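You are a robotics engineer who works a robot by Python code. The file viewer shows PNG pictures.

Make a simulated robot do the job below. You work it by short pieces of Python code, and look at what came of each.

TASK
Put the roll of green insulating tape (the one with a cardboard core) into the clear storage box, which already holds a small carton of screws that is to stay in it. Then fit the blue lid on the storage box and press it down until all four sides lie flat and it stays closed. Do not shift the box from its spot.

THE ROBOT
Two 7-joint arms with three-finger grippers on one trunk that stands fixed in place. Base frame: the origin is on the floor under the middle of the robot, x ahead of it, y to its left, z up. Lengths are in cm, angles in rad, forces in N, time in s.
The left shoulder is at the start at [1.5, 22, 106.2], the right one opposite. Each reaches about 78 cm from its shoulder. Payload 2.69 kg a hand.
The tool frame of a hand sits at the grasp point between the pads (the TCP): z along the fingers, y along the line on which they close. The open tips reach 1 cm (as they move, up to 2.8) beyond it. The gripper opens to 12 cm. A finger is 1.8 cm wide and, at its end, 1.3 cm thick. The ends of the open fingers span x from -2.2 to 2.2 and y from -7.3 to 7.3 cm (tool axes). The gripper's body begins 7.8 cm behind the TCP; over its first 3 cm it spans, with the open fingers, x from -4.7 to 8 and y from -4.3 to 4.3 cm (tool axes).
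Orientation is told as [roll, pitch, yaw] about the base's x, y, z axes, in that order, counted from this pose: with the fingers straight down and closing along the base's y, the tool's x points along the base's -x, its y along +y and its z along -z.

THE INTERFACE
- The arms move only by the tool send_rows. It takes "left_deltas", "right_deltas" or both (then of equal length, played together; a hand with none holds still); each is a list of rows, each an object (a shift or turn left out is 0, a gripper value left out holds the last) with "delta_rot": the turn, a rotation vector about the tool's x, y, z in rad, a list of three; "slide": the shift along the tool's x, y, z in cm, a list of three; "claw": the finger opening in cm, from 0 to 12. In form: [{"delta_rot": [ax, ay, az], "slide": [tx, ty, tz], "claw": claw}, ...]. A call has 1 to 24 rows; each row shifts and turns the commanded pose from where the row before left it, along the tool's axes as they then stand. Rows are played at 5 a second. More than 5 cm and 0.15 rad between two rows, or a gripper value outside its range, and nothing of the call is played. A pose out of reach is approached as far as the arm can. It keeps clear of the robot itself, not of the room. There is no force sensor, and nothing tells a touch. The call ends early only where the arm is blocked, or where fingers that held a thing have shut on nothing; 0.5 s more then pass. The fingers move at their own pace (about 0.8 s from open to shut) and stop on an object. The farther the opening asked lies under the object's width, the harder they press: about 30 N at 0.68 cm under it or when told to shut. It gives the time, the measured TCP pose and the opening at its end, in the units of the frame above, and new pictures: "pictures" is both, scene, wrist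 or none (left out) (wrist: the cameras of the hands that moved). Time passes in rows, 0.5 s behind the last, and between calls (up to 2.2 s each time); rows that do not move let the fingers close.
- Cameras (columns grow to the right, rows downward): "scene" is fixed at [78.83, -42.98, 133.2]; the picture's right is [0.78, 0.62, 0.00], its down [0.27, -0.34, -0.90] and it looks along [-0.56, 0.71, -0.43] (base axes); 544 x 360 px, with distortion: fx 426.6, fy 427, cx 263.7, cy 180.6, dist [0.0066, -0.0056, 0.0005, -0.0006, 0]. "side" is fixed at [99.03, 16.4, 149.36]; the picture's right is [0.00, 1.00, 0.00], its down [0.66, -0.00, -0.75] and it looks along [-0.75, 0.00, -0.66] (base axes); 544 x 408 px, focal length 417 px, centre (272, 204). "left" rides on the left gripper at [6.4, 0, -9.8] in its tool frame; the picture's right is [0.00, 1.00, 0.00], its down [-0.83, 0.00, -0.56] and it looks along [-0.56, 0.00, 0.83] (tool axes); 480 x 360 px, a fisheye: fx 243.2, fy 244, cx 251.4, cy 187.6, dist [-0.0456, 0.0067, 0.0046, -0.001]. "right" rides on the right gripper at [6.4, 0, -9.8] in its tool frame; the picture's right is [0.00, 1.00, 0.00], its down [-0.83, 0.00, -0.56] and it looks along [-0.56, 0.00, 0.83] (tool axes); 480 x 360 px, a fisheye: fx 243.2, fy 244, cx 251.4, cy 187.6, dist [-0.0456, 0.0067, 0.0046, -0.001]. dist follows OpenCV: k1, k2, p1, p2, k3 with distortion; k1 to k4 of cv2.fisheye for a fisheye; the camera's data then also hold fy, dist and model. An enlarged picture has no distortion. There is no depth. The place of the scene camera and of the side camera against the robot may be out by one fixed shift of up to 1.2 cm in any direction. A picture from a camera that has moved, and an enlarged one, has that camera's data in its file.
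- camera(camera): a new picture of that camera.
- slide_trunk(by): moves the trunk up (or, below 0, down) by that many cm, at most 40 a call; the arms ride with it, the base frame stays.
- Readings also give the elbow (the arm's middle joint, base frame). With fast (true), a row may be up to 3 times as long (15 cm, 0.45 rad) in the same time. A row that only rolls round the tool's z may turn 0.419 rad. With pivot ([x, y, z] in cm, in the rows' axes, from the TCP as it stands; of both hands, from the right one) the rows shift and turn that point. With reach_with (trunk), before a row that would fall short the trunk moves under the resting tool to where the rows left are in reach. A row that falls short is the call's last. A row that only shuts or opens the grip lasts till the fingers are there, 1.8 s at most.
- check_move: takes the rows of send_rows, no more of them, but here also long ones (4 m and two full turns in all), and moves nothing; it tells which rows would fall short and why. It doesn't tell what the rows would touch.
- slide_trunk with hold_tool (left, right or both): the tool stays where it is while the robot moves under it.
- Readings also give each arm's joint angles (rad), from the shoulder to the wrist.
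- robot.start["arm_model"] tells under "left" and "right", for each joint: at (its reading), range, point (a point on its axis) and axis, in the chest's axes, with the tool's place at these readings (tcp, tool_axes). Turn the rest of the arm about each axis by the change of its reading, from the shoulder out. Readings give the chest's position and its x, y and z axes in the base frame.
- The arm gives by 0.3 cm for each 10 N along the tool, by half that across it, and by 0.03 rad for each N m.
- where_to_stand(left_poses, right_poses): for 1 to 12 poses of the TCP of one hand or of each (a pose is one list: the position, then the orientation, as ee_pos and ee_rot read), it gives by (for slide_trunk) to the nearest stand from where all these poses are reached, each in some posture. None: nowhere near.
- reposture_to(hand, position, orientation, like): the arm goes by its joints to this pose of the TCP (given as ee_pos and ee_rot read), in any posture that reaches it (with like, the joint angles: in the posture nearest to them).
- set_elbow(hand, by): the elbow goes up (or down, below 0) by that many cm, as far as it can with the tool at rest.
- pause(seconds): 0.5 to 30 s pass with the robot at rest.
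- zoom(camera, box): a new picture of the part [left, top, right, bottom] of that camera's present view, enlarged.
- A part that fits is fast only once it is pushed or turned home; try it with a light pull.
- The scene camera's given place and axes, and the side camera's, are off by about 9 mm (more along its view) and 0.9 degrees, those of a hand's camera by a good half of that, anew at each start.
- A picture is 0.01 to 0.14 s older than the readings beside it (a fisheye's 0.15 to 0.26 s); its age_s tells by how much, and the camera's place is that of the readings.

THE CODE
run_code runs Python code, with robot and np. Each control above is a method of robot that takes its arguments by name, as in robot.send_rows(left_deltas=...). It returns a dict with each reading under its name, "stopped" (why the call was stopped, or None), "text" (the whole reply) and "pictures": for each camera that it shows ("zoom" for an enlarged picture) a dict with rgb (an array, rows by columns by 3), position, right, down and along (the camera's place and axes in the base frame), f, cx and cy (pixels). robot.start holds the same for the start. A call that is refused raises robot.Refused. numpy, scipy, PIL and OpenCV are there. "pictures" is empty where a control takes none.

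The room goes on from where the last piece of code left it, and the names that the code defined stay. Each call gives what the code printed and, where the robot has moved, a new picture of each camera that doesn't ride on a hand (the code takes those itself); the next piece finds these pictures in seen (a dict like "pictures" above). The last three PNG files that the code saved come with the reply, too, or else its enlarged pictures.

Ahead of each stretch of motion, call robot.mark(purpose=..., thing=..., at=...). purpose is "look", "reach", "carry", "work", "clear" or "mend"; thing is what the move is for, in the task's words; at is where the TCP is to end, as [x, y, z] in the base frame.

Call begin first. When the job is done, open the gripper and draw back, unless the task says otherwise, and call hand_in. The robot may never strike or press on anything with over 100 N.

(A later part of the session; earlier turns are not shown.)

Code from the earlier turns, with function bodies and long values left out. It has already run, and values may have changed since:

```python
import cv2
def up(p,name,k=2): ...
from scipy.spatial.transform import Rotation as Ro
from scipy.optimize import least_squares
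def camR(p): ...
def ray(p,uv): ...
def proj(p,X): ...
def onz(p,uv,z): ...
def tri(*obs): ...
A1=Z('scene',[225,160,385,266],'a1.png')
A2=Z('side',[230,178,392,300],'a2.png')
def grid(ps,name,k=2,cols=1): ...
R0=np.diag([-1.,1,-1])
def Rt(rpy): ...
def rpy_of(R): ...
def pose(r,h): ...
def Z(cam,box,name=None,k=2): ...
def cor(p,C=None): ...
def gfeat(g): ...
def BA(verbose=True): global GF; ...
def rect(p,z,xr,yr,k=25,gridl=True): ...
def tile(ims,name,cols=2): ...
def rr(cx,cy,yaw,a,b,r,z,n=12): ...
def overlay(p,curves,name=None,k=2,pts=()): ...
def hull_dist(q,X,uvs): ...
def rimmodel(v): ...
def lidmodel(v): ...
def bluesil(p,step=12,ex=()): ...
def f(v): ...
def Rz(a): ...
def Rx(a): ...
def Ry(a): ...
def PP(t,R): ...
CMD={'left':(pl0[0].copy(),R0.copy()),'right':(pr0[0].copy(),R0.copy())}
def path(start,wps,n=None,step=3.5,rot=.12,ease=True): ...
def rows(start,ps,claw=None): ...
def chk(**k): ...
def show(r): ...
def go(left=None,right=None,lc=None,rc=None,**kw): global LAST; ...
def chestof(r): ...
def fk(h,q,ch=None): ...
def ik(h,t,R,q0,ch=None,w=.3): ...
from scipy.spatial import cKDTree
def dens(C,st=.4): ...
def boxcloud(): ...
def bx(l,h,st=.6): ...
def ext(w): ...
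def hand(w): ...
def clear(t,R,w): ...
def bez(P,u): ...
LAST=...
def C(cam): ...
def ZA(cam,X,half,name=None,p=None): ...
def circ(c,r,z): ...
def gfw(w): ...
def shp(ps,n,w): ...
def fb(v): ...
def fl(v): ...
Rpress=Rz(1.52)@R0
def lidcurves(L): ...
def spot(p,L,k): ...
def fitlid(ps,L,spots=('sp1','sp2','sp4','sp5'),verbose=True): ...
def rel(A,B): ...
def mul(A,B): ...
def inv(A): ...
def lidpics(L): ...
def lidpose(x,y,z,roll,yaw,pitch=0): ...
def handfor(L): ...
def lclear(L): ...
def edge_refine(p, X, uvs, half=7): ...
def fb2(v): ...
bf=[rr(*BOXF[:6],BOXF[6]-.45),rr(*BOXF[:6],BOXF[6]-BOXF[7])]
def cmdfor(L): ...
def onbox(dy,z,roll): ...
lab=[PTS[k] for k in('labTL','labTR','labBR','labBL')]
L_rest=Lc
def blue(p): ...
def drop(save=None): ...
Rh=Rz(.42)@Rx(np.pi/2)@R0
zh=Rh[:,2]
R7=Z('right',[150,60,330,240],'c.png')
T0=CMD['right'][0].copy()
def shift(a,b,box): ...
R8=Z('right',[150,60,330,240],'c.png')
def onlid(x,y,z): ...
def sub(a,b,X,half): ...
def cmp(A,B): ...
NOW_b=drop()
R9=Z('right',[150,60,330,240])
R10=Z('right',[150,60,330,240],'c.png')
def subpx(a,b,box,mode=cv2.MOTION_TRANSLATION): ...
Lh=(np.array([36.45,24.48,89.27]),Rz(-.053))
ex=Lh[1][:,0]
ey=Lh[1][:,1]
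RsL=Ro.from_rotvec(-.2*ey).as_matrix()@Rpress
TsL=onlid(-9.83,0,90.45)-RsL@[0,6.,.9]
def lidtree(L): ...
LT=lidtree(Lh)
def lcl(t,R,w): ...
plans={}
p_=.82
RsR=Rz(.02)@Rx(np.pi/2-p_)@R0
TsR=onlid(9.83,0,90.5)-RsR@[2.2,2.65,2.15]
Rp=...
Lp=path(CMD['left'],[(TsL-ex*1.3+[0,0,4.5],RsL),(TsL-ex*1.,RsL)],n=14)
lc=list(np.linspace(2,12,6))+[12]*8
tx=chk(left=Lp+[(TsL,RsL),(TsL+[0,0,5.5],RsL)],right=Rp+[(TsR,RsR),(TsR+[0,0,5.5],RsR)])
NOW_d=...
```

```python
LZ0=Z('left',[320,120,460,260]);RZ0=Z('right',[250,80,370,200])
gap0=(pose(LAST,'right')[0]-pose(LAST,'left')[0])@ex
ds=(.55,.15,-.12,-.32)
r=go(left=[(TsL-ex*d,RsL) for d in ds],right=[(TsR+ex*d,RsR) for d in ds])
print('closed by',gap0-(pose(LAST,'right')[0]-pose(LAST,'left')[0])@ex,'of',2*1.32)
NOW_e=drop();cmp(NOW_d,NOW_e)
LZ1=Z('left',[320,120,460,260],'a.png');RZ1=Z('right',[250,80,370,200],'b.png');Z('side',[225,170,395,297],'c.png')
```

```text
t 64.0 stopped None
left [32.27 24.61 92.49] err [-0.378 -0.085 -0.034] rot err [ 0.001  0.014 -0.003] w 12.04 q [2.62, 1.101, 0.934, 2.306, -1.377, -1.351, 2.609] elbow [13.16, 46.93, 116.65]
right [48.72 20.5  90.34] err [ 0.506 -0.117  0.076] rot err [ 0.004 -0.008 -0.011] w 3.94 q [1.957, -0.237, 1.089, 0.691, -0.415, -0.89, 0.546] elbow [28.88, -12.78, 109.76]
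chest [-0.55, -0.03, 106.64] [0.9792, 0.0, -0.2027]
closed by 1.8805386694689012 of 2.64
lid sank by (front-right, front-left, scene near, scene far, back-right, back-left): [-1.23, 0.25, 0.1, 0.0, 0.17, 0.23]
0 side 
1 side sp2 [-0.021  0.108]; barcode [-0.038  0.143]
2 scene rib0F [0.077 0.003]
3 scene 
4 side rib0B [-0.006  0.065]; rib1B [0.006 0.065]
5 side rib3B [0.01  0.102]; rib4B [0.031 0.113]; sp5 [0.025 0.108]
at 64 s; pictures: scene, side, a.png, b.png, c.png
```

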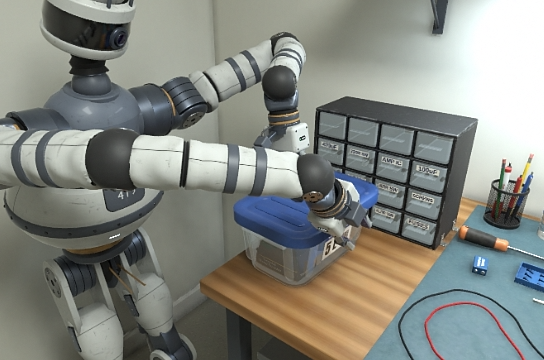

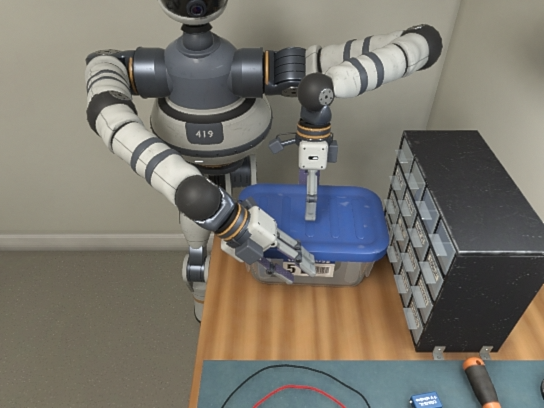

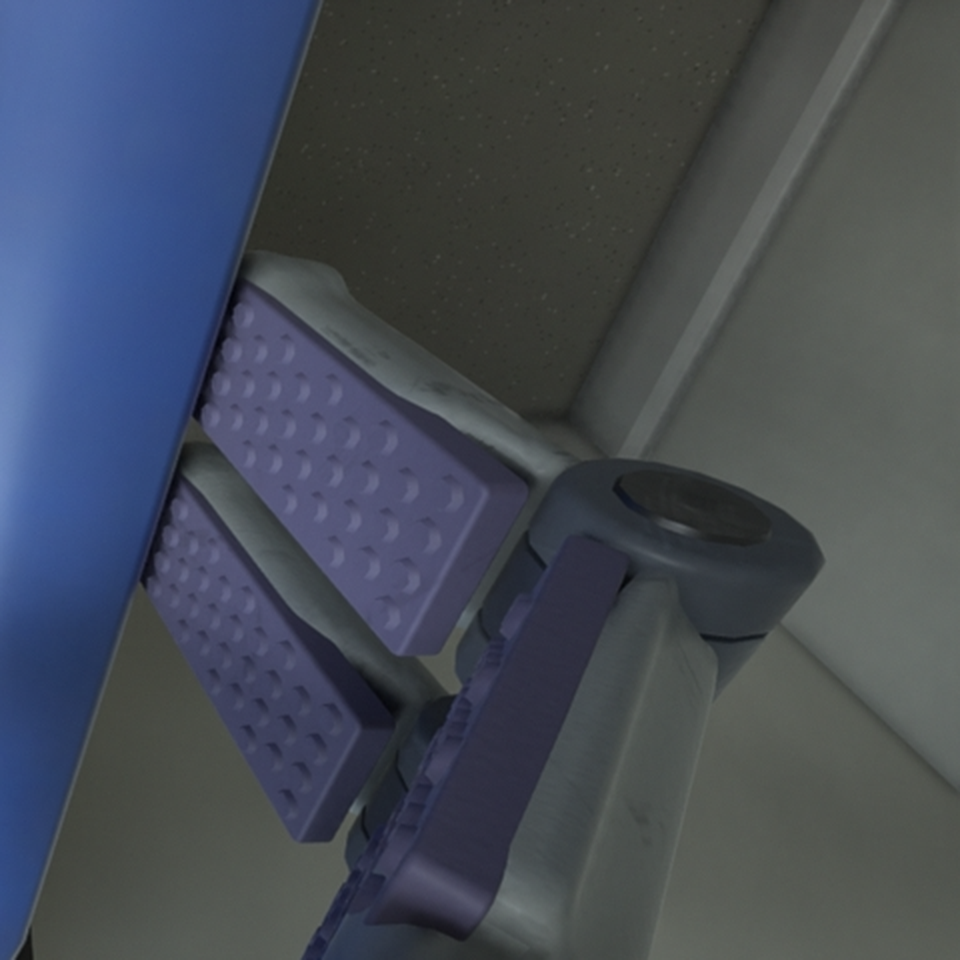

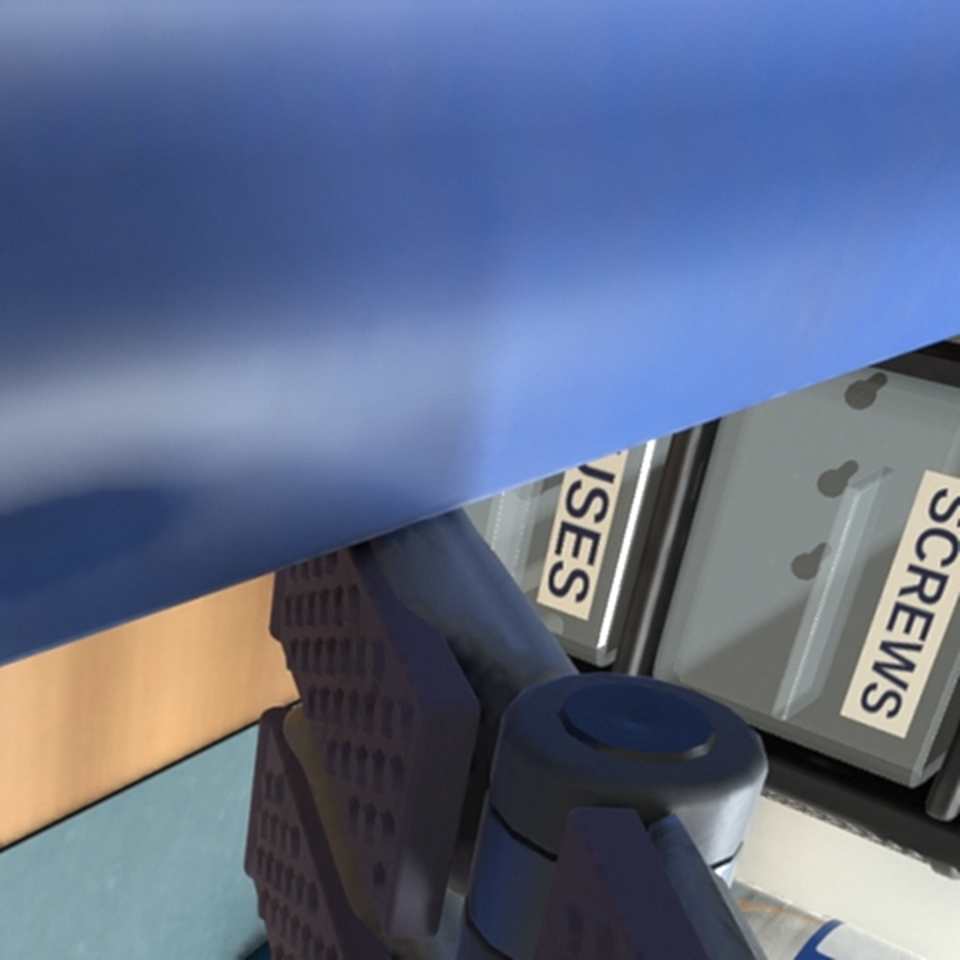

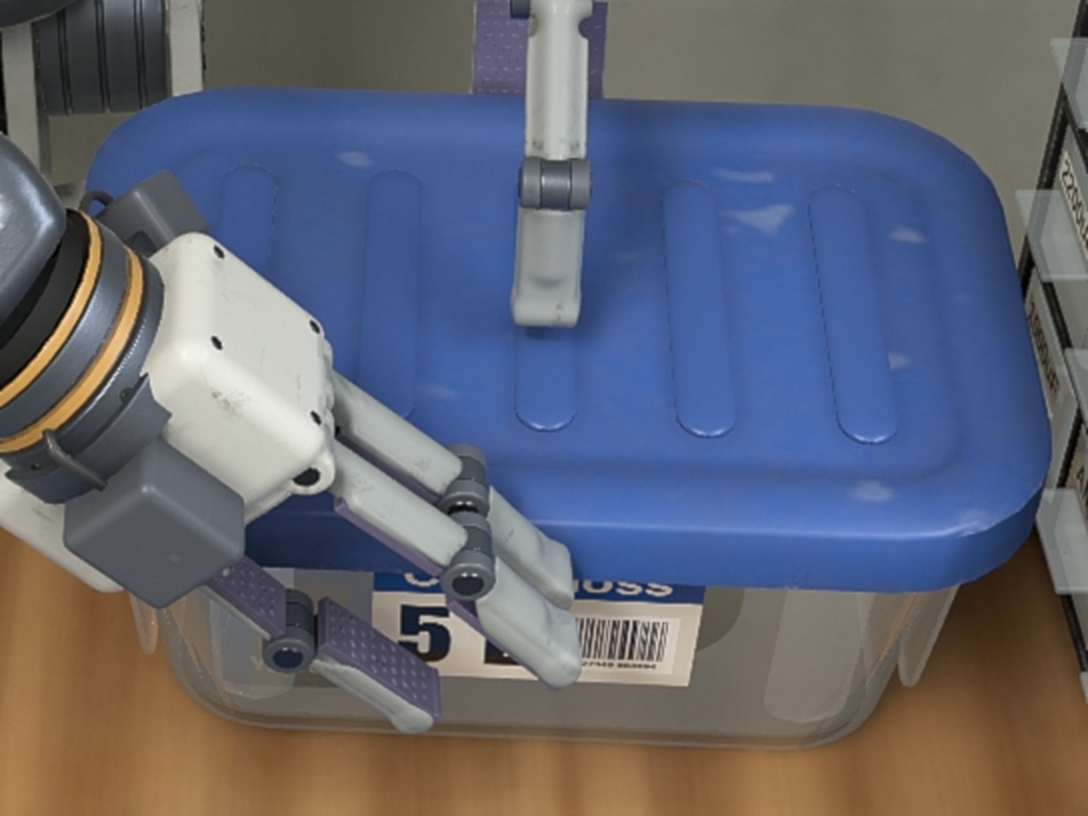

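```python
SL,SR=CMD['left'][0].copy(),CMD['right'][0].copy();OFF=np.zeros(3)
def both(offs):
    global OFF
    OFF=np.array(offs[-1],float)
    r=go(left=[(SL+o,RsL) for o in offs],right=[(SR+o,RsR) for o in offs])
    print('squeeze give',((pose(r,'right')[0]-CMD['right'][0])-(pose(r,'left')[0]-CMD['left'][0]))@ex)
    return r
ML0,MR0=pose(LAST,'left'),pose(LAST,'right')
Le=fitlid(lidpics(L_rest),L_rest,spots=())
r=both([[0,0,z] for z in (.3,.7,1.2)])
now=drop();cmp(NOW_e,now)
Z('side',[225,170,395,297],'a.png');Z('scene',[225,170,395,290],'b.png')
```

```text
lid [36.532 24.476 89.173] rpy [-0.006  0.004 -0.048] rms 0.045 [72, 136] []
t 65.2 stopped None
left [32.27 24.69 93.64] err [-0.378 -0.005 -0.084] rot err [ 0.     0.013 -0.004] w 12.04 q [2.62, 1.105, 0.974, 2.288, -1.347, -1.386, 2.594] elbow [12.57, 46.89, 116.49]
right [48.69 20.6  91.51] err [ 0.476 -0.017  0.046] rot err [ 0.004 -0.008 -0.019] w 3.94 q [1.984, -0.232, 1.093, 0.702, -0.41, -0.897, 0.564] elbow [28.96, -13.1, 110.83]
chest [-0.53, -0.04, 106.65] [0.9793, 0.0, -0.2025]
squeeze give 0.8527600106591895
lid sank by (front-right, front-left, scene near, scene far, back-right, back-left): [-1.23, -0.85, -1.06, -1.21, -1.0, -0.88]
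0 side 
1 side barcode [-0.027  0.056]
2 scene label5 [0.028 0.034]
3 scene 
4 side 
5 side
at 65 s; pictures: scene, side, a.png, b.png
```

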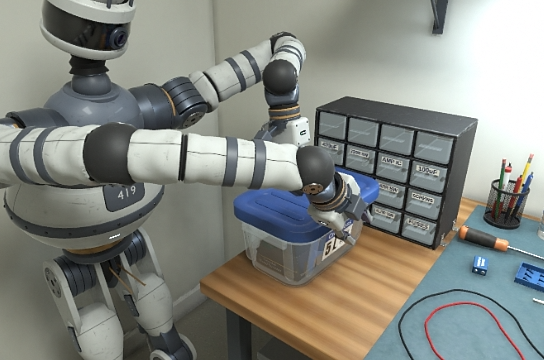

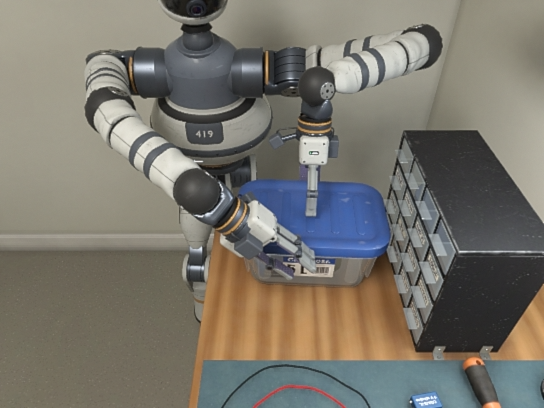

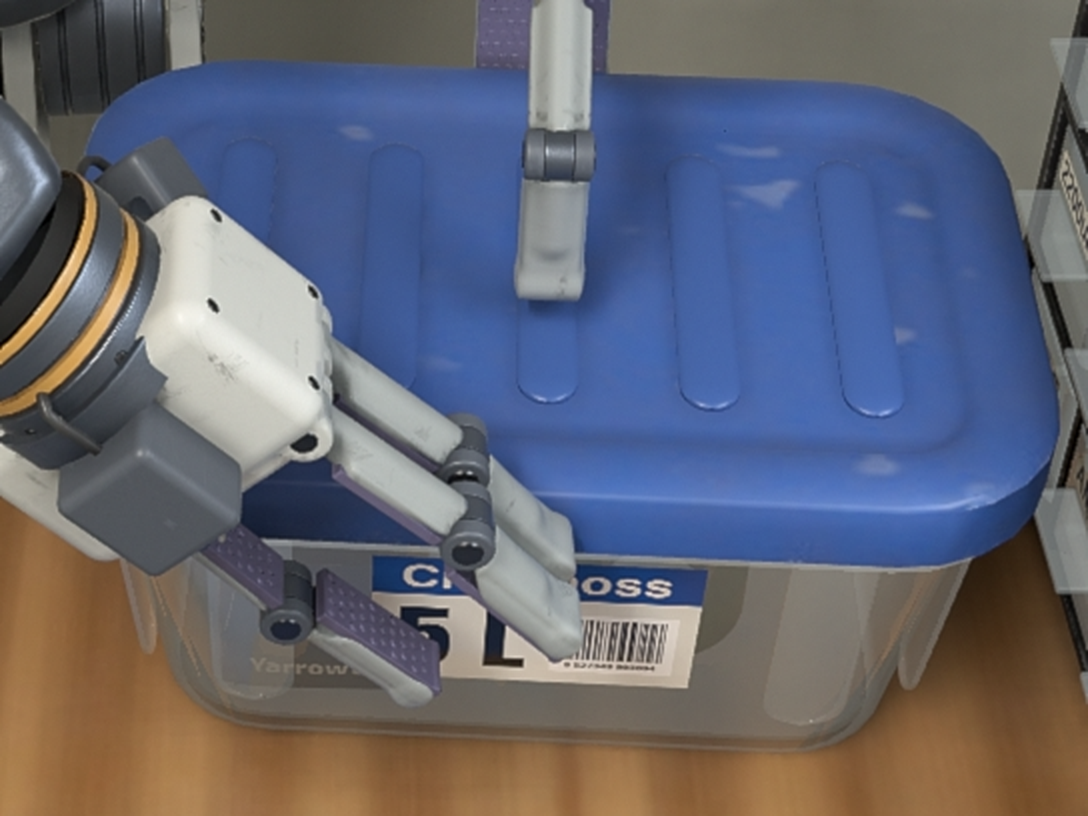

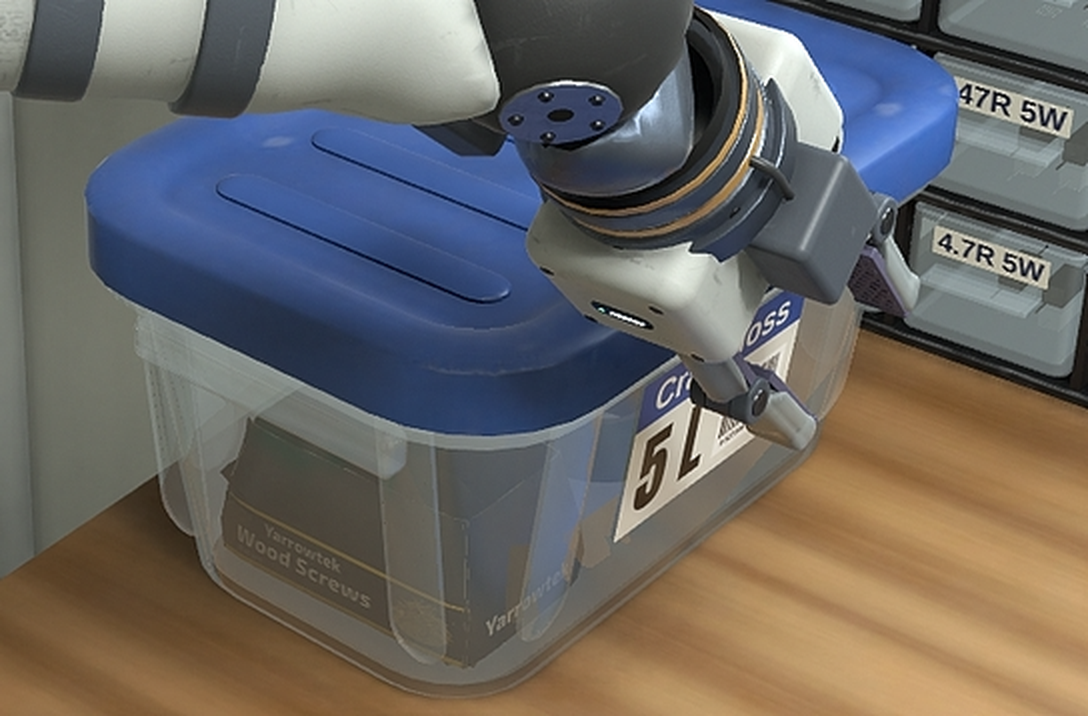

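```python
r=both([[0,0,z] for z in (1.7,2.6,3.8,4.9,5.4)])
Lg=(Le[0]+[0,0,5.4],Le[1]);ps=lidpics(Lg);Lu=fitlid(ps,Lg,spots=())
A2e=Z('side',[230,178,392,300]);A1e=Z('scene',[225,160,385,266]);A3e=Z('scene',[190,245,320,331])
overlay(A2e,bf+lidcurves(Lu),'a.png',pts=lab);overlay(A1e,bf+lidcurves(Lu),'b.png',pts=lab)
```

```text
t 66.8 stopped None
left [32.41 24.63 97.9 ] err [-0.238 -0.065 -0.024] rot err [ 0.     0.014 -0.001] w 12.04 q [2.707, 1.075, 1.021, 2.218, -1.223, -1.466, 2.55] elbow [12.0, 46.32, 118.28]
right [48.75 20.42 95.88] err [ 0.536 -0.197  0.216] rot err [ 0.003 -0.01  -0.02 ] w 3.94 q [2.058, -0.244, 1.105, 0.66, -0.382, -0.974, 0.595] elbow [28.46, -12.23, 112.47]
chest [-0.53, -0.05, 106.65] [0.9793, 0.0, -0.2023]
squeeze give 0.779229367238225
lid [36.667 24.392 94.644] rpy [-0.005  0.002 -0.052] rms 0.043 [83, 132] []
at 67 s; pictures: scene, side, a.png, b.png
```

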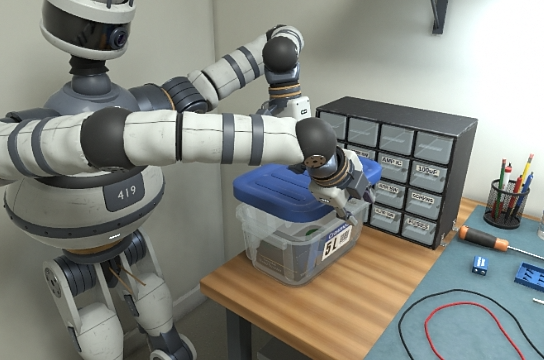

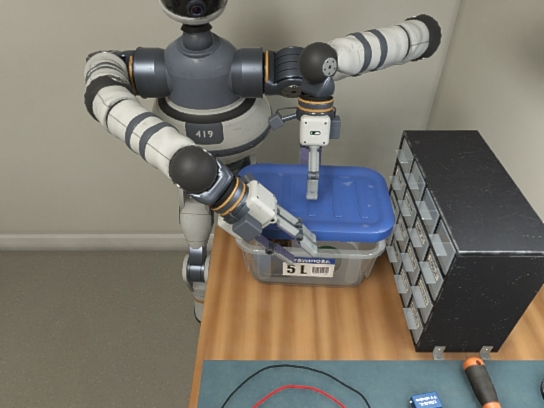

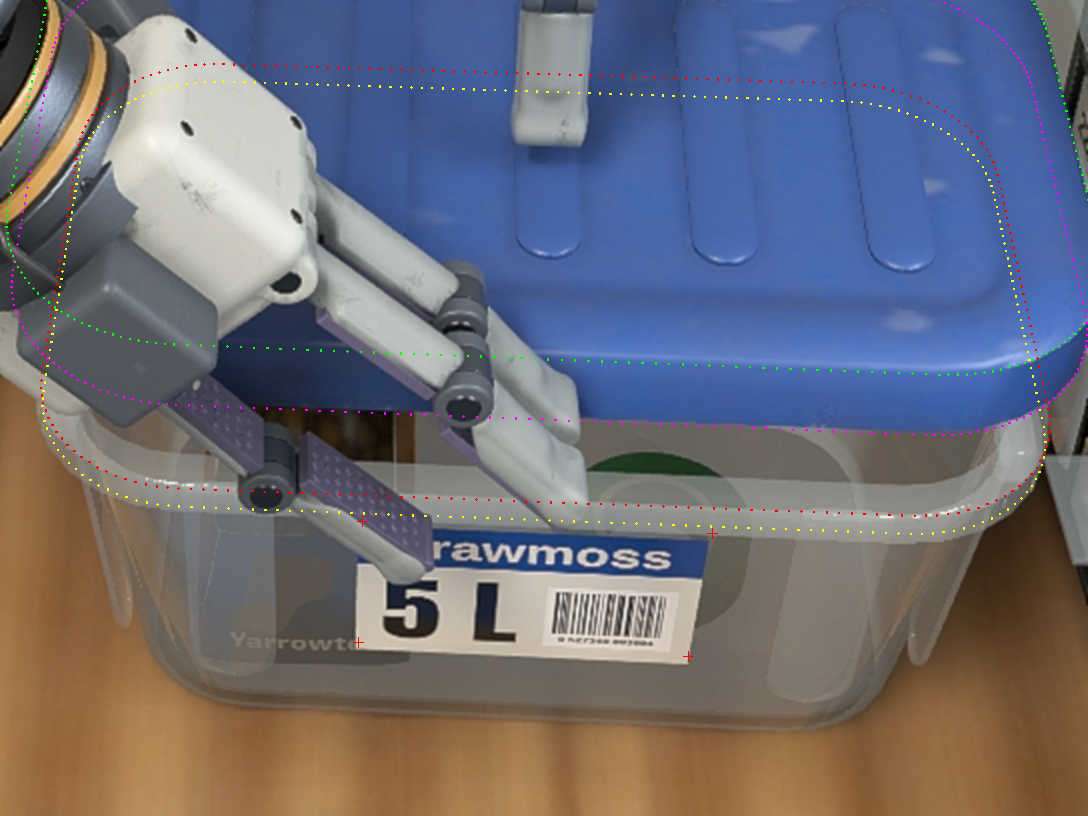

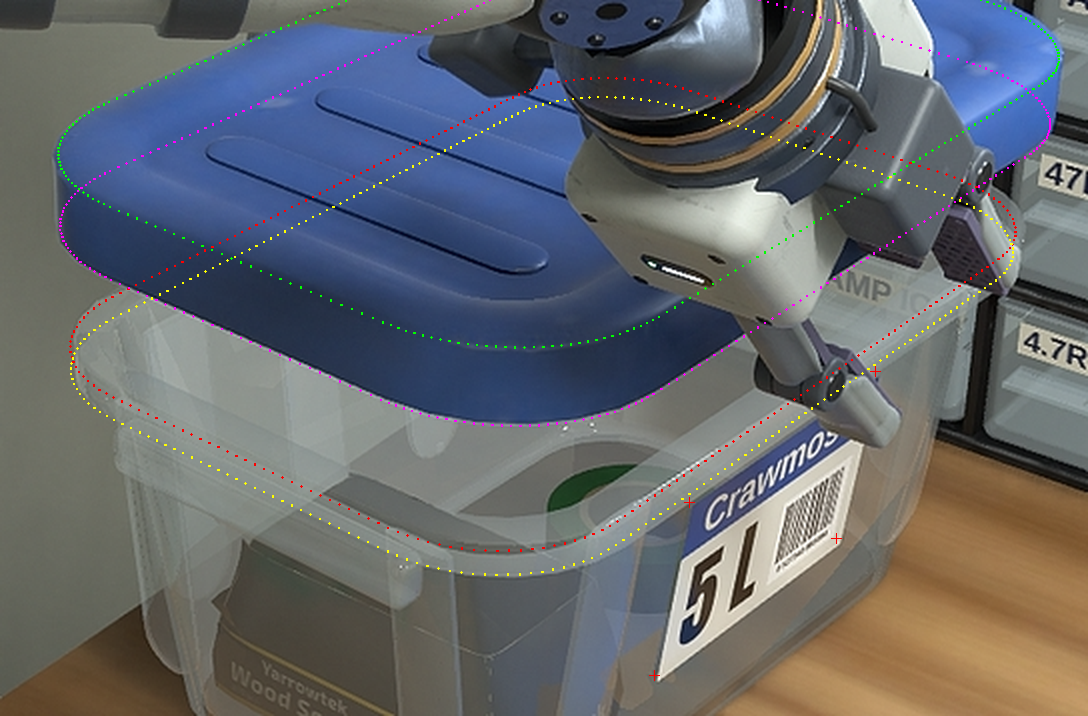

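```python
def match(a,b,X,half):
    q=cor(a);u,v=proj(q,X);dist=(X-q['position'])@q['along'];h=int(half*a['f']/dist);u,v=int(u),int(v)
    def hp(p):
        g=np.log(p['rgb'].astype(np.float32).mean(2)+10);return cv2.GaussianBlur(g,(0,0),.8)-cv2.GaussianBlur(g,(0,0),5)
    A,B=hp(a),hp(b);T=A[v-h:v+h,u-h:u+h];S=14;l,t=max(0,u-h-S),max(0,v-h-S)
    m=cv2.matchTemplate(B[t:v+h+S,l:u+h+S],T,cv2.TM_CCOEFF_NORMED);_,c,_,p=cv2.minMaxLoc(m)
    c,M=cv2.findTransformECC(T,B,np.float32([[1,0,l+p[0]],[0,1,t+p[1]]]),cv2.MOTION_TRANSLATION,(3,100,1e-6),None,1)
    return M[:,2]-[u-h,v-h],c
BF=[np.array([43.95,20.8,84.3]),np.array([44.05,23.1,84.]),np.array([44.25,26.,83.4]),np.array([44.3,28.3,83.2])]
def boxshift(sd,sc,use=None):
    ob=[]
    for a,b,Xs in ((A2,sd,BF),(A1,sc,BF+[np.array([40.6,10.1,88.3]),np.array([30.4,10.45,88.3])])):
        for X in Xs:
            try: d,c=match(a,b,X,1.0)
            except Exception as e: continue
            if c>.85: ob.append((cor(a),X,d))
    c0=np.array([36.36,24.52,0])
    def f(v): return np.concatenate([proj(q,Rz(v[2])@(X-c0)+c0+[v[0],v[1],0])-proj(q,X)-d for q,X,d in ob])
    o=least_squares(f,[0,0,0],loss='soft_l1',f_scale=.2);print('box shift',o.x,len(ob),np.round(np.abs(o.fun).max(),2));return o.x
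bs=boxshift(A2e,A1e)
Lu=fitlid(ps,Lu,spots=('sp1','sp2'))
Lu2=fitlid(ps,Lu,spots=())
```

```text
box shift [ 0.253 -0.067 -0.008] 9 0.47
lid [36.726 24.366 94.696] rpy [-0.003  0.001 -0.055] rms 0.053 [83, 132] [0.119 0.157 0.108 0.098]
lid [36.667 24.392 94.644] rpy [-0.005  0.002 -0.052] rms 0.043 [83, 132] []
at 67 s; pictures: none, as the robot has not moved
```

```python
def rigid(steps):
    c=np.array([36.68,24.45,0]);o={}
    for h in('left','right'):
        t,R=CMD[h];o[h]=[(Rz(a)@(t-c)+c+[dx,dy,dz],Rz(a)@R) for dx,dy,dz,a in steps]
    r=go(**o)
    print('squeeze give',((pose(r,'right')[0]-CMD['right'][0])-(pose(r,'left')[0]-CMD['left'][0]))@ex)
    return r
robot.mark(purpose='carry',thing='blue lid (level onto the box)',at=[float(x) for x in SR])
r=rigid([(-.01,.05,-.7,-.003),(-.02,.08,-1.9,-.006),(-.02,.08,-2.8,-.007),(-.02,.08,-3.2,-.007)])
Lg=(Lu[0]+[0,.1,-3.2],Lu[1]);ps=lidpics(Lg);Lu=fitlid(ps,Lg,spots=('sp1','sp2'));fitlid(ps,Lu,spots=())
overlay(ps[0],lidcurves(Lu),'a.png');overlay(ps[1],lidcurves(Lu),'b.png')
```

```text
t 68.0 stopped None
left [32.36 24.82 94.65] err [-0.269  0.017 -0.074] rot err [-0.002  0.013 -0.005] w 12.04 q [2.66, 1.1, 0.967, 2.271, -1.311, -1.398, 2.567] elbow [12.39, 47.08, 116.91]
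right [48.87 20.28 92.59] err [ 0.703 -0.336  0.126] rot err [-0.001 -0.005 -0.016] w 3.97 q [2.005, -0.237, 1.08, 0.691, -0.386, -0.916, 0.569] elbow [28.88, -12.81, 111.13]
chest [-0.53, -0.04, 106.65] [0.9793, 0.0, -0.2023]
squeeze give 0.9895944940473049
lid [36.758 24.469 91.486] rpy [-0.006  0.002 -0.068] rms 0.05 [74, 133] [0.117 0.162 0.109 0.117]
lid [36.676 24.507 91.41 ] rpy [-0.009  0.003 -0.064] rms 0.037 [74, 133] []
at 68 s; pictures: scene, side, a.png, b.png
```

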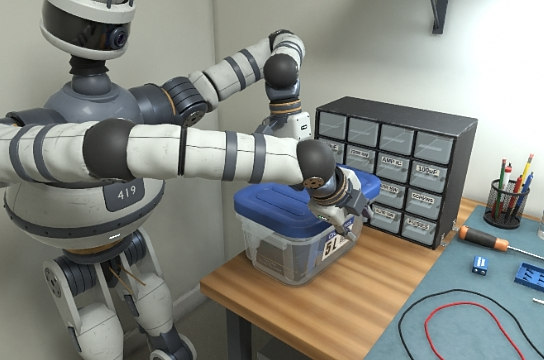

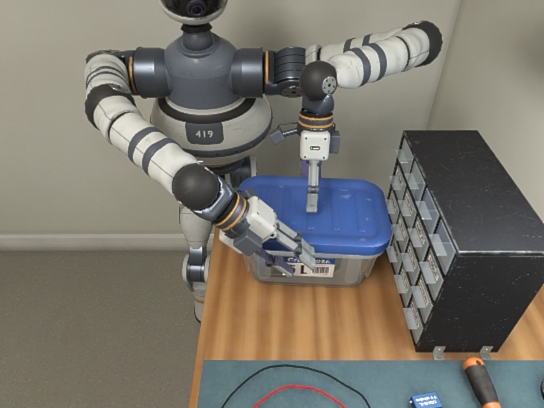

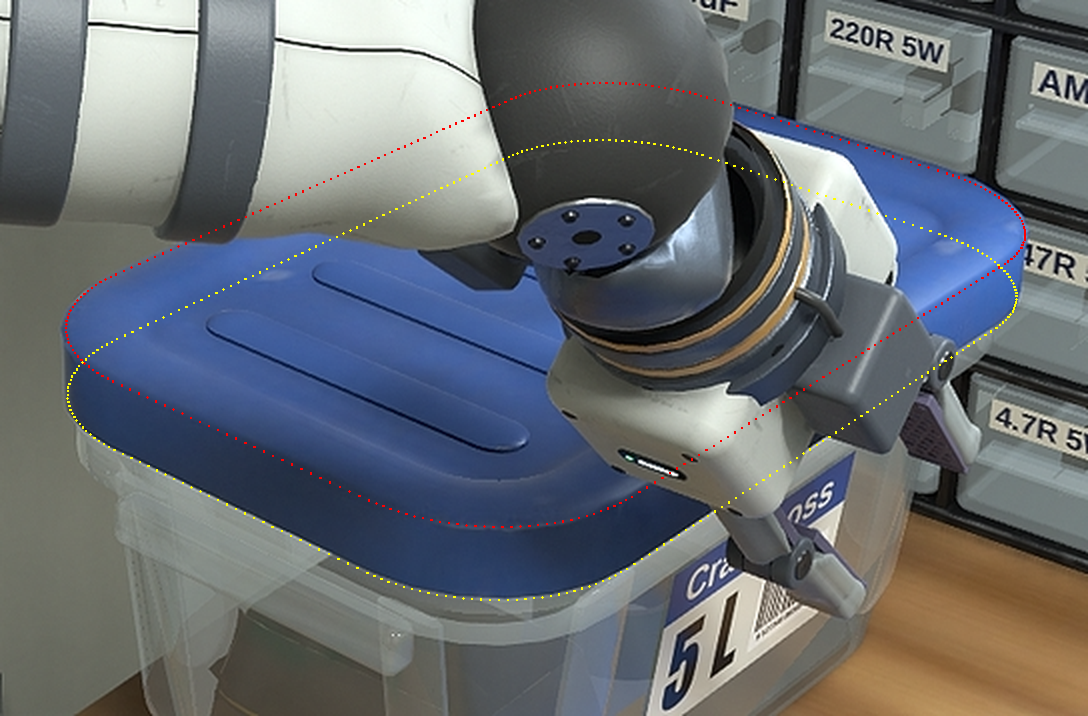

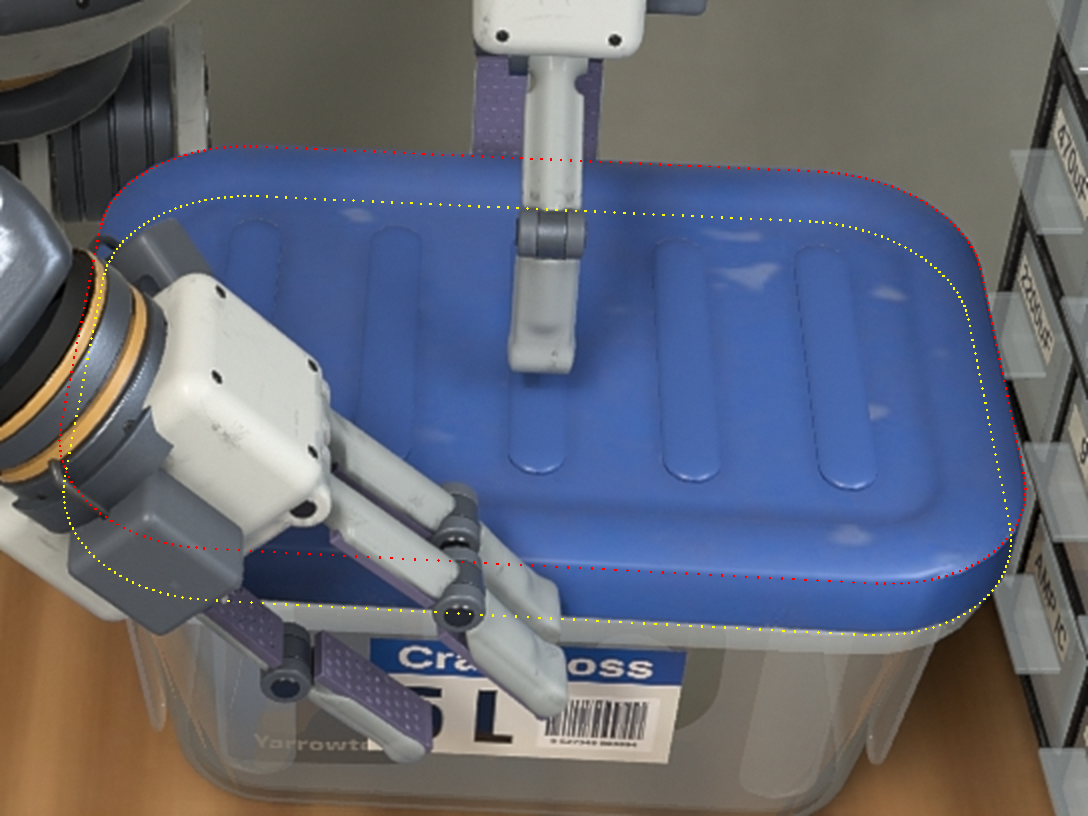

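```python
r=rigid([(-.04,0,-.3,.002),(-.04,0,-.7,.003),(-.04,0,-1.1,.003),(-.04,0,-1.4,.003)])
Lg=(Lu[0]+[0,0,-1.4],Lu[1]);ps=lidpics(Lg);Lu=fitlid(ps,Lg,spots=('sp1','sp2'));fitlid(ps,Lu,spots=())
if abs(Lu[0][2]-Lg[0][2])<.3:
    r=rigid([(0,0,-.25,0),(0,0,-.5,0),(0,0,-.7,0),(0,0,-.9,0)])
    Lg=(Lu[0]+[0,0,-.8],Lu[1]);ps=lidpics(Lg);Lu=fitlid(ps,Lg,spots=('sp1','sp2'));fitlid(ps,Lu,spots=())
NOW_f=drop();cmp(NOW_e,NOW_f)
overlay(ps[0],lidcurves(Lu),'a.png');overlay(ps[1],lidcurves(Lu),'b.png')
```

```text
t 69.1 stopped None
left [32.27 24.8  93.27] err [-0.318  0.009 -0.054] rot err [-0.001  0.014 -0.005] w 12.04 q [2.616, 1.112, 0.974, 2.292, -1.354, -1.384, 2.588] elbow [12.8, 47.22, 116.33]
right [48.72 20.43 91.13] err [ 0.581 -0.22   0.066] rot err [-0.001 -0.006 -0.017] w 3.97 q [1.972, -0.227, 1.115, 0.709, -0.45, -0.894, 0.583] elbow [28.99, -12.58, 110.45]
chest [-0.38, 0.07, 106.56] [0.9789, 0.0, -0.2043]
squeeze give 0.9106690305567197
lid [36.656 24.496 90.148] rpy [ 0.005  0.011 -0.063] rms 0.055 [70, 126] [0.119 0.134 0.111 0.093]
lid [36.555 24.539 90.054] rpy [ 0.001  0.013 -0.058] rms 0.046 [70, 126] []
t 70.3 stopped None
left [32.24 24.69 92.39] err [-0.348 -0.101 -0.034] rot err [-0.003  0.016 -0.005] w 12.04 q [2.601, 1.115, 0.956, 2.302, -1.381, -1.363, 2.595] elbow [12.6, 47.14, 115.7]
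right [48.66 20.46 90.29] err [ 0.521 -0.19   0.126] rot err [-0.003 -0.005 -0.019] w 3.97 q [1.957, -0.227, 1.108, 0.71, -0.452, -0.88, 0.576] elbow [29.12, -12.66, 110.08]
chest [-0.41, 0.08, 106.57] [0.9791, 0.0, -0.2034]
squeeze give 0.8732946290033452
lid [36.673 24.502 89.297] rpy [ 0.001  0.009 -0.063] rms 0.052 [70, 129] [0.128 0.116 0.115 0.084]
lid [36.575 24.542 89.205] rpy [-0.002  0.011 -0.058] rms 0.042 [70, 129] []
lid sank by (front-right, front-left, scene near, scene far, back-right, back-left): [-1.23, 0.39, 0.13, -0.01, 0.08, 0.18]
0 side rib0F [-0.061  0.006]; rib1F [-0.018  0.036]; label5 [-0.037  0.044]
1 side rib3F [0.022 0.073]; sp2 [0.002 0.106]; barcode [-0.028  0.059]
2 scene rib0F [-0.02   0.021]; label5 [0.029 0.037]
3 scene rib1F [-0.137 -0.007]; rib2F [-0.111 -0.029]; rib4F [-0.059  0.104]; rib4B [-0.179 -0.117]; sp2 [-0.051  0.101]
4 side rib0B [ 0.115 -0.06 ]; rib1B [ 0.112 -0.032]
5 side rib3B [0.125 0.005]; rib4B [0.127 0.029]; sp5 [0.122 0.024]
at 70 s; pictures: scene, side, a.png, b.png
```

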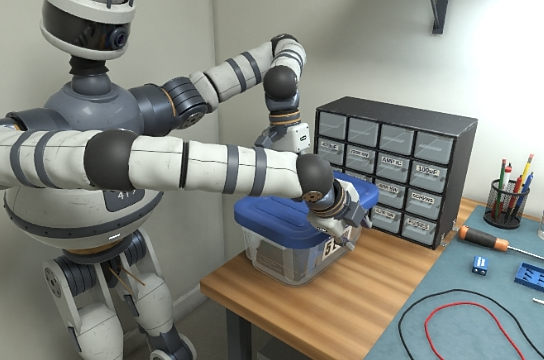

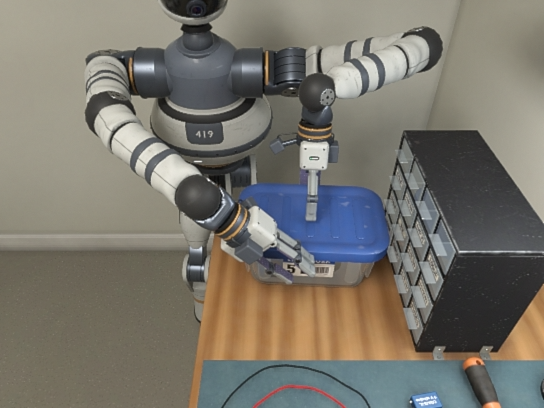

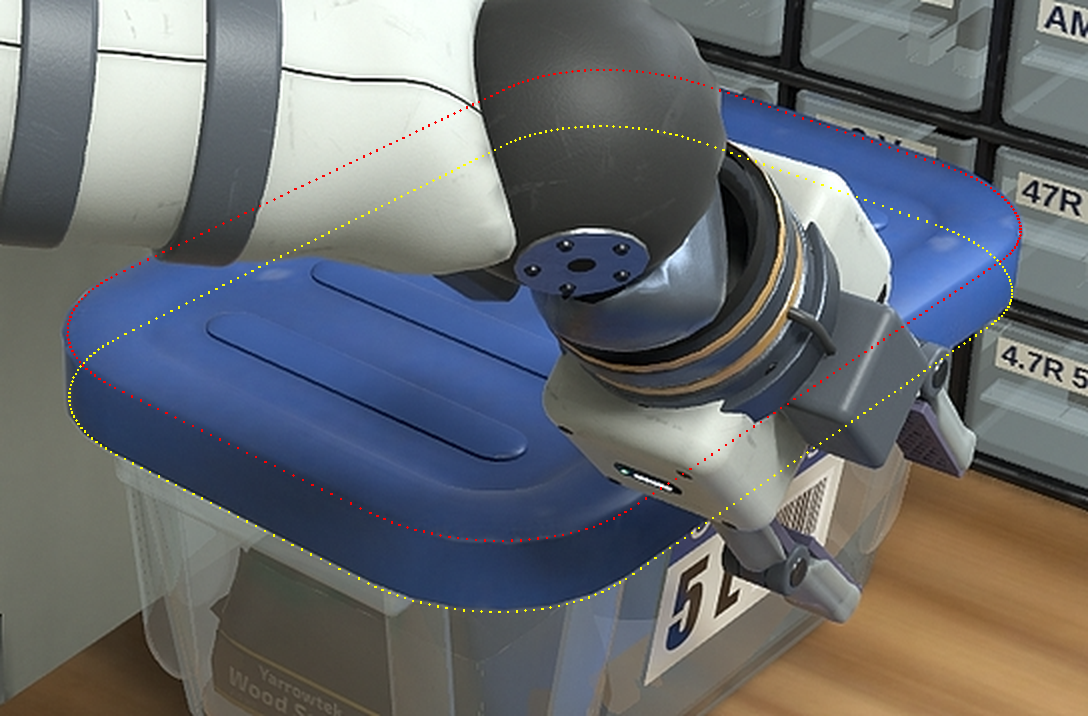

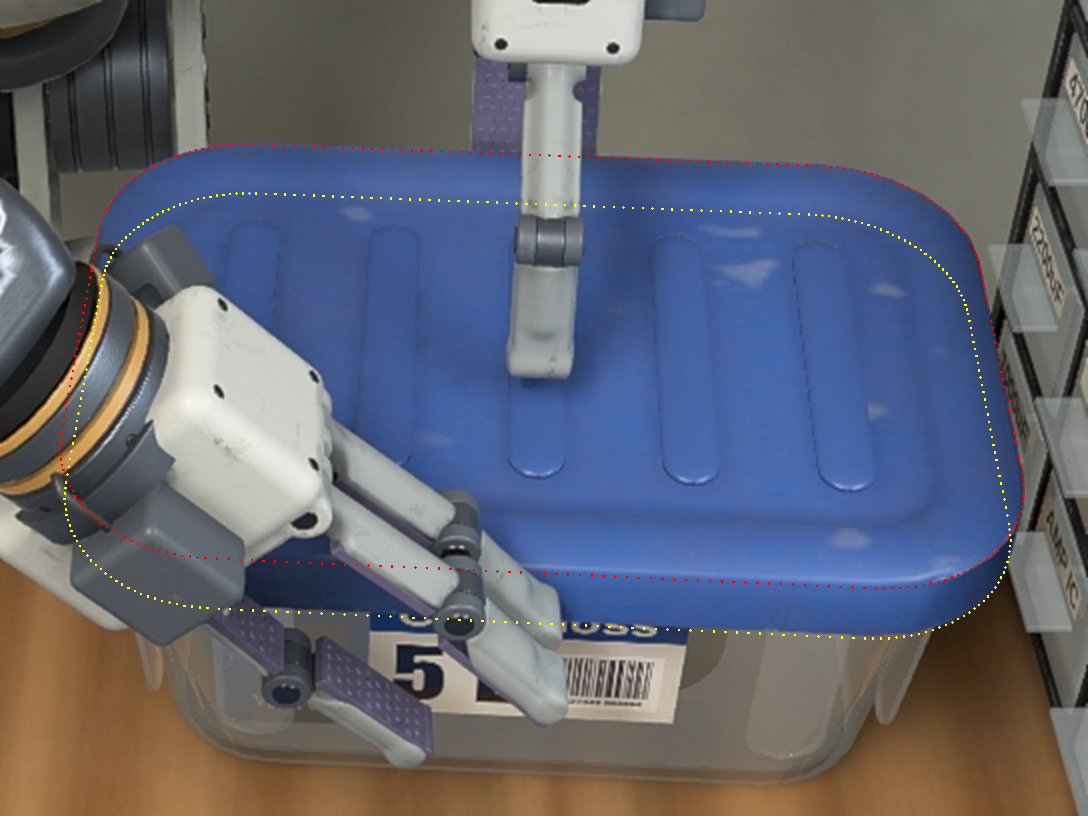

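```python
Lh=(np.array([36.64,24.5,89.27]),Rz(-.061));ex=Lh[1][:,0];ey=Lh[1][:,1]
tl,Rl_=CMD['left'];tr,Rr_=CMD['right']
Tc=onlid(0,0,94.12);Rback=np.array([49.,-4,97.])
Lp=[(tl-ex*.35,Rl_),(tl-ex*.9,Rl_),(tl-ex*1.4+[0,0,1.2],Rl_),(tl-ex*1.2+[0,0,3.4],Rl_)]
Rp=[(tr+ex*.4,Rr_),(tr+ex*1.1,Rr_),(tr+ex*1.6+[0,-.6,.8],Rr_),(tr+ex*1.8+[0,-2.4,2.6],Rr_)]
Lp+=path(Lp[-1],[(Tc+[-1.5,0,3.2],Rpress),(Tc+[0,0,1.3],Rpress)],n=7)
Rp+=path(Rp[-1],[(Rp[-1][0]+[0,-7,3],Rr_),(Rback,Rr_)],n=7)
lc=[12]*4+[9,6,4,4,4,4,4];rc=[4]*5+[6,8,10,12,12,12]
LT=lidtree(Lh)
tx=chk(left=Lp,right=Rp);print(tx,[lcl(t,R,w) for (t,R),w in zip(Lp,lc)],[lcl(t,R,w) for (t,R),w in zip(Rp,rc)])
if 'every' in tx:
    robot.mark(purpose='clear',thing='blue lid',at=[float(x) for x in Rback])
    r=go(left=Lp,right=Rp,lc=lc,rc=rc)
    NOW_g=drop();cmp(NOW_f,NOW_g)
    ps=lidpics(Lh);Lg=fitlid(ps,Lh);bs=boxshift(Z('side',[230,178,392,300]),Z('scene',[225,160,385,266]))
    up(ps[0],'a.png')
```

```text
every row is in reach [0.26, 0.8, 1.3, 2.17, 1.52, 2.01, 2.66, 2.89, 2.91, 1.78, 1.1] [0.08, 0.46, 0.99, 1.41, 2.08, 3.45, 5.52, 7.35, 9.77, 11.74, 12.83]
t 73.0 stopped None
left [36.58 24.52 95.43] err [-0.06  0.02  0.01] rot err [ 0.002  0.003 -0.002] w 4.0 q [2.522, 0.892, 1.0, 1.909, -1.134, -1.48, 2.384] elbow [17.09, 43.12, 119.06]
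right [48.97 -3.97 96.94] err [-0.03  0.03 -0.06] rot err [ 0.002 -0.002  0.003] w 12.0 q [2.182, 0.49, 1.093, 1.274, -0.456, -1.033, 0.403] elbow [26.54, -33.44, 115.68]
chest [-0.51, 0.1, 106.67] [0.9797, -0.0001, -0.2003]
lid sank by (front-right, front-left, scene near, scene far, back-right, back-left): [0.25, 0.38, 0.17, 0.05, 0.16, 0.31]
0 side label5 [0.001 0.001]
1 side rib3F [-0.016  0.007]; rib4F [-0.025  0.011]; sp2 [-0.017  0.004]; barcode [-0. -0.]
2 scene label5 [-0.001  0.001]
3 scene 
4 side rib0B [-0.039  0.053]; rib1B [-0.038  0.053]
5 side rib4B [-0.043  0.067]; sp5 [-0.046  0.05 ]
lid [36.692 24.489 89.274] rpy [ 0.002  0.004 -0.065] rms 0.08 [137, 183] [0.169 0.066 0.54  0.089 0.128 0.086 0.027 0.074]
box shift [ 0.253 -0.049 -0.011] 8 0.48
at 73 s; pictures: scene, side, a.png
```

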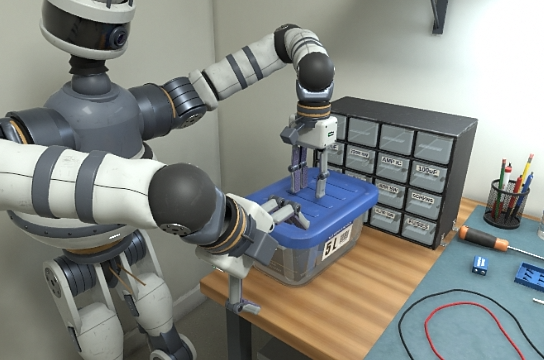

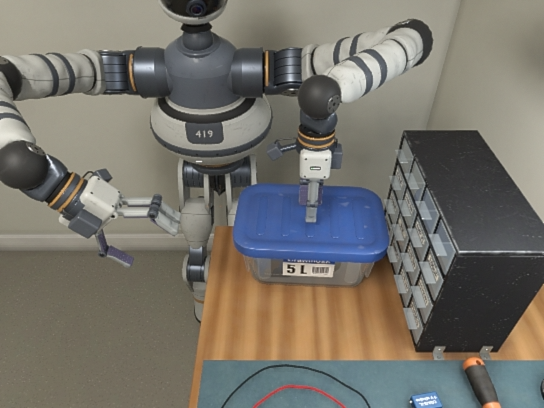

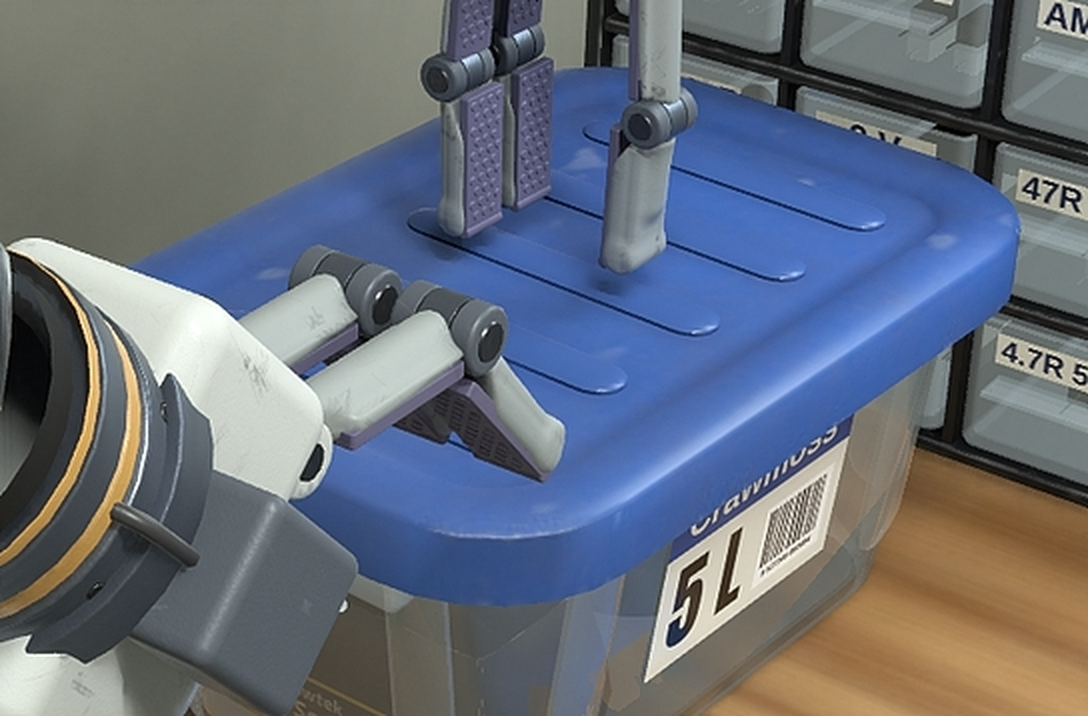

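```python
Lh=(np.array([36.67,24.49,89.27]),Rz(-.064));ex=Lh[1][:,0];ey=Lh[1][:,1]
robot.mark(purpose='work',thing='blue lid',at=[float(x) for x in Tc])
r=go(left=[(Tc+[0,0,d],Rpress) for d in (.6,0,-.5,-1.,-1.4,-1.7)])
now=drop();cmp(NOW_g,now)
e=r['left_ee_pos'][2]-CMD['left'][0][2]
if not r['stopped'] and e<1.85:
    r=go(left=[(Tc+[0,0,d],Rpress) for d in (-1.95,-2.1,-2.1,-2.1)])
    now=drop();cmp(NOW_g,now)
Z('side',[225,170,395,297],'a.png')
```

```text
t 75.0 stopped None
left [36.64 24.62 94.16] err [0.   0.12 1.74] rot err [ 0.006 -0.002  0.002] w 4.1 q [2.503, 0.89, 0.976, 1.918, -1.159, -1.442, 2.384] elbow [17.33, 43.4, 118.49]
right [48.75 -4.14 96.89] err [-0.25 -0.14 -0.11] rot err [0.    0.001 0.004] w 12.0 q [2.176, 0.487, 1.091, 1.269, -0.456, -1.035, 0.401] elbow [26.55, -33.59, 115.62]
chest [-0.68, 0.01, 106.66] [0.9803, 0.0001, -0.1975]
lid sank by (front-right, front-left, scene near, scene far, back-right, back-left): [0.25, 0.39, 0.18, 0.06, 0.16, 0.33]
0 side rib0F [-0.008  0.005]; rib1F [-0.01   0.006]; label5 [-0.009  0.005]
1 side rib3F [-0.009  0.004]; rib4F [-0.01   0.004]; sp2 [-0.01   0.003]; barcode [-0.008  0.001]
2 scene label5 [-0.003  0.007]; barcode [-0.003  0.006]
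3 scene rib1F [-0.003  0.009]; rib2F [-0.002  0.009]; rib3F [-0.002  0.009]; rib4F [-0.002  0.008]; sp2 [-0.002  0.008]
4 side rib0B [-0.014  0.004]; rib1B [-0.005  0.003]
5 side rib3B [-0.006  0.008]; rib4B [-0.01   0.005]; sp5 [-0.015  0.004]
t 75.9 stopped stopped in row 3 (left hand): the arm was blocked; the commanded pose is now the measured one
left [37.01 24.61 94.15] err [0.37 0.11 2.13] rot err [0.002 0.001 0.001] w 3.89 q [2.52, 0.888, 0.969, 1.916, -1.15, -1.443, 2.381] elbow [17.41, 43.31, 118.54]
right [49.01 -4.05 96.92] err [ 0.01 -0.05 -0.08] rot err [-0.001 -0.004  0.004] w 12.0 q [2.192, 0.492, 1.091, 1.279, -0.457, -1.033, 0.407] elbow [26.66, -33.59, 115.78]
chest [-0.39, -0.02, 106.43] [0.9786, 0.0, -0.2057]
t: 75.9
left_ee_pos: [37.01, 24.61, 94.15]
left_ee_rot: [0.001, -0.002, 1.521]
left_grip_width: 3.89
left_joint angles: [2.52, 0.888, 0.969, 1.916, -1.15, -1.443, 2.381]
left_elbow: [17.41, 43.31, 118.54]
right_ee_pos: [49.01, -4.05, 96.92]
right_ee_rot: [0.75, -0.004, 0.02]
right_grip_width: 12.0
right_joint angles: [2.192, 0.492, 1.091, 1.279, -0.457, -1.033, 0.407]
right_elbow: [26.66, -33.59, 115.78]
left joints allow a turn about the tool's z of: [5.411, -2.094]
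trunk travel left (down, up): [-42.3, 1.4]
chest position: [-0.39, -0.02, 106.43]
chest axes: [[0.9786, 0.0, -0.2057], [0.0, 1.0, 0.0001], [0.2057, -0.0001, 0.9786]]
stopped in row 3 (left hand): the arm was blocked; the commanded pose is now the measured one
lid sank by (front-right, front-left, scene near, scene far, back-right, back-left): [0.28, 0.44, 0.2, 0.05, 0.2, 0.36]
0 side rib0F [0.004 0.04 ]; rib1F [0.008 0.041]; label5 [-0.013  0.002]
1 side rib3F [0.011 0.039]; rib4F [0.013 0.039]; sp2 [0.014 0.038]; barcode [-0.012 -0.001]
2 scene rib0F [0.075 0.215]; label5 [-0.004  0.006]; barcode [-0.004  0.005]
3 scene rib1F [0.052 0.017]; rib2F [0.055 0.016]; rib3F [0.053 0.015]; rib4F [0.052 0.014]; sp2 [0.051 0.013]
4 side rib0B [-0.002  0.035]; rib1B [0.01  0.037]
5 side rib3B [0.014 0.039]; rib4B [0.008 0.036]; sp5 [0.007 0.034]
at 76 s; pictures: scene, side, a.png
```

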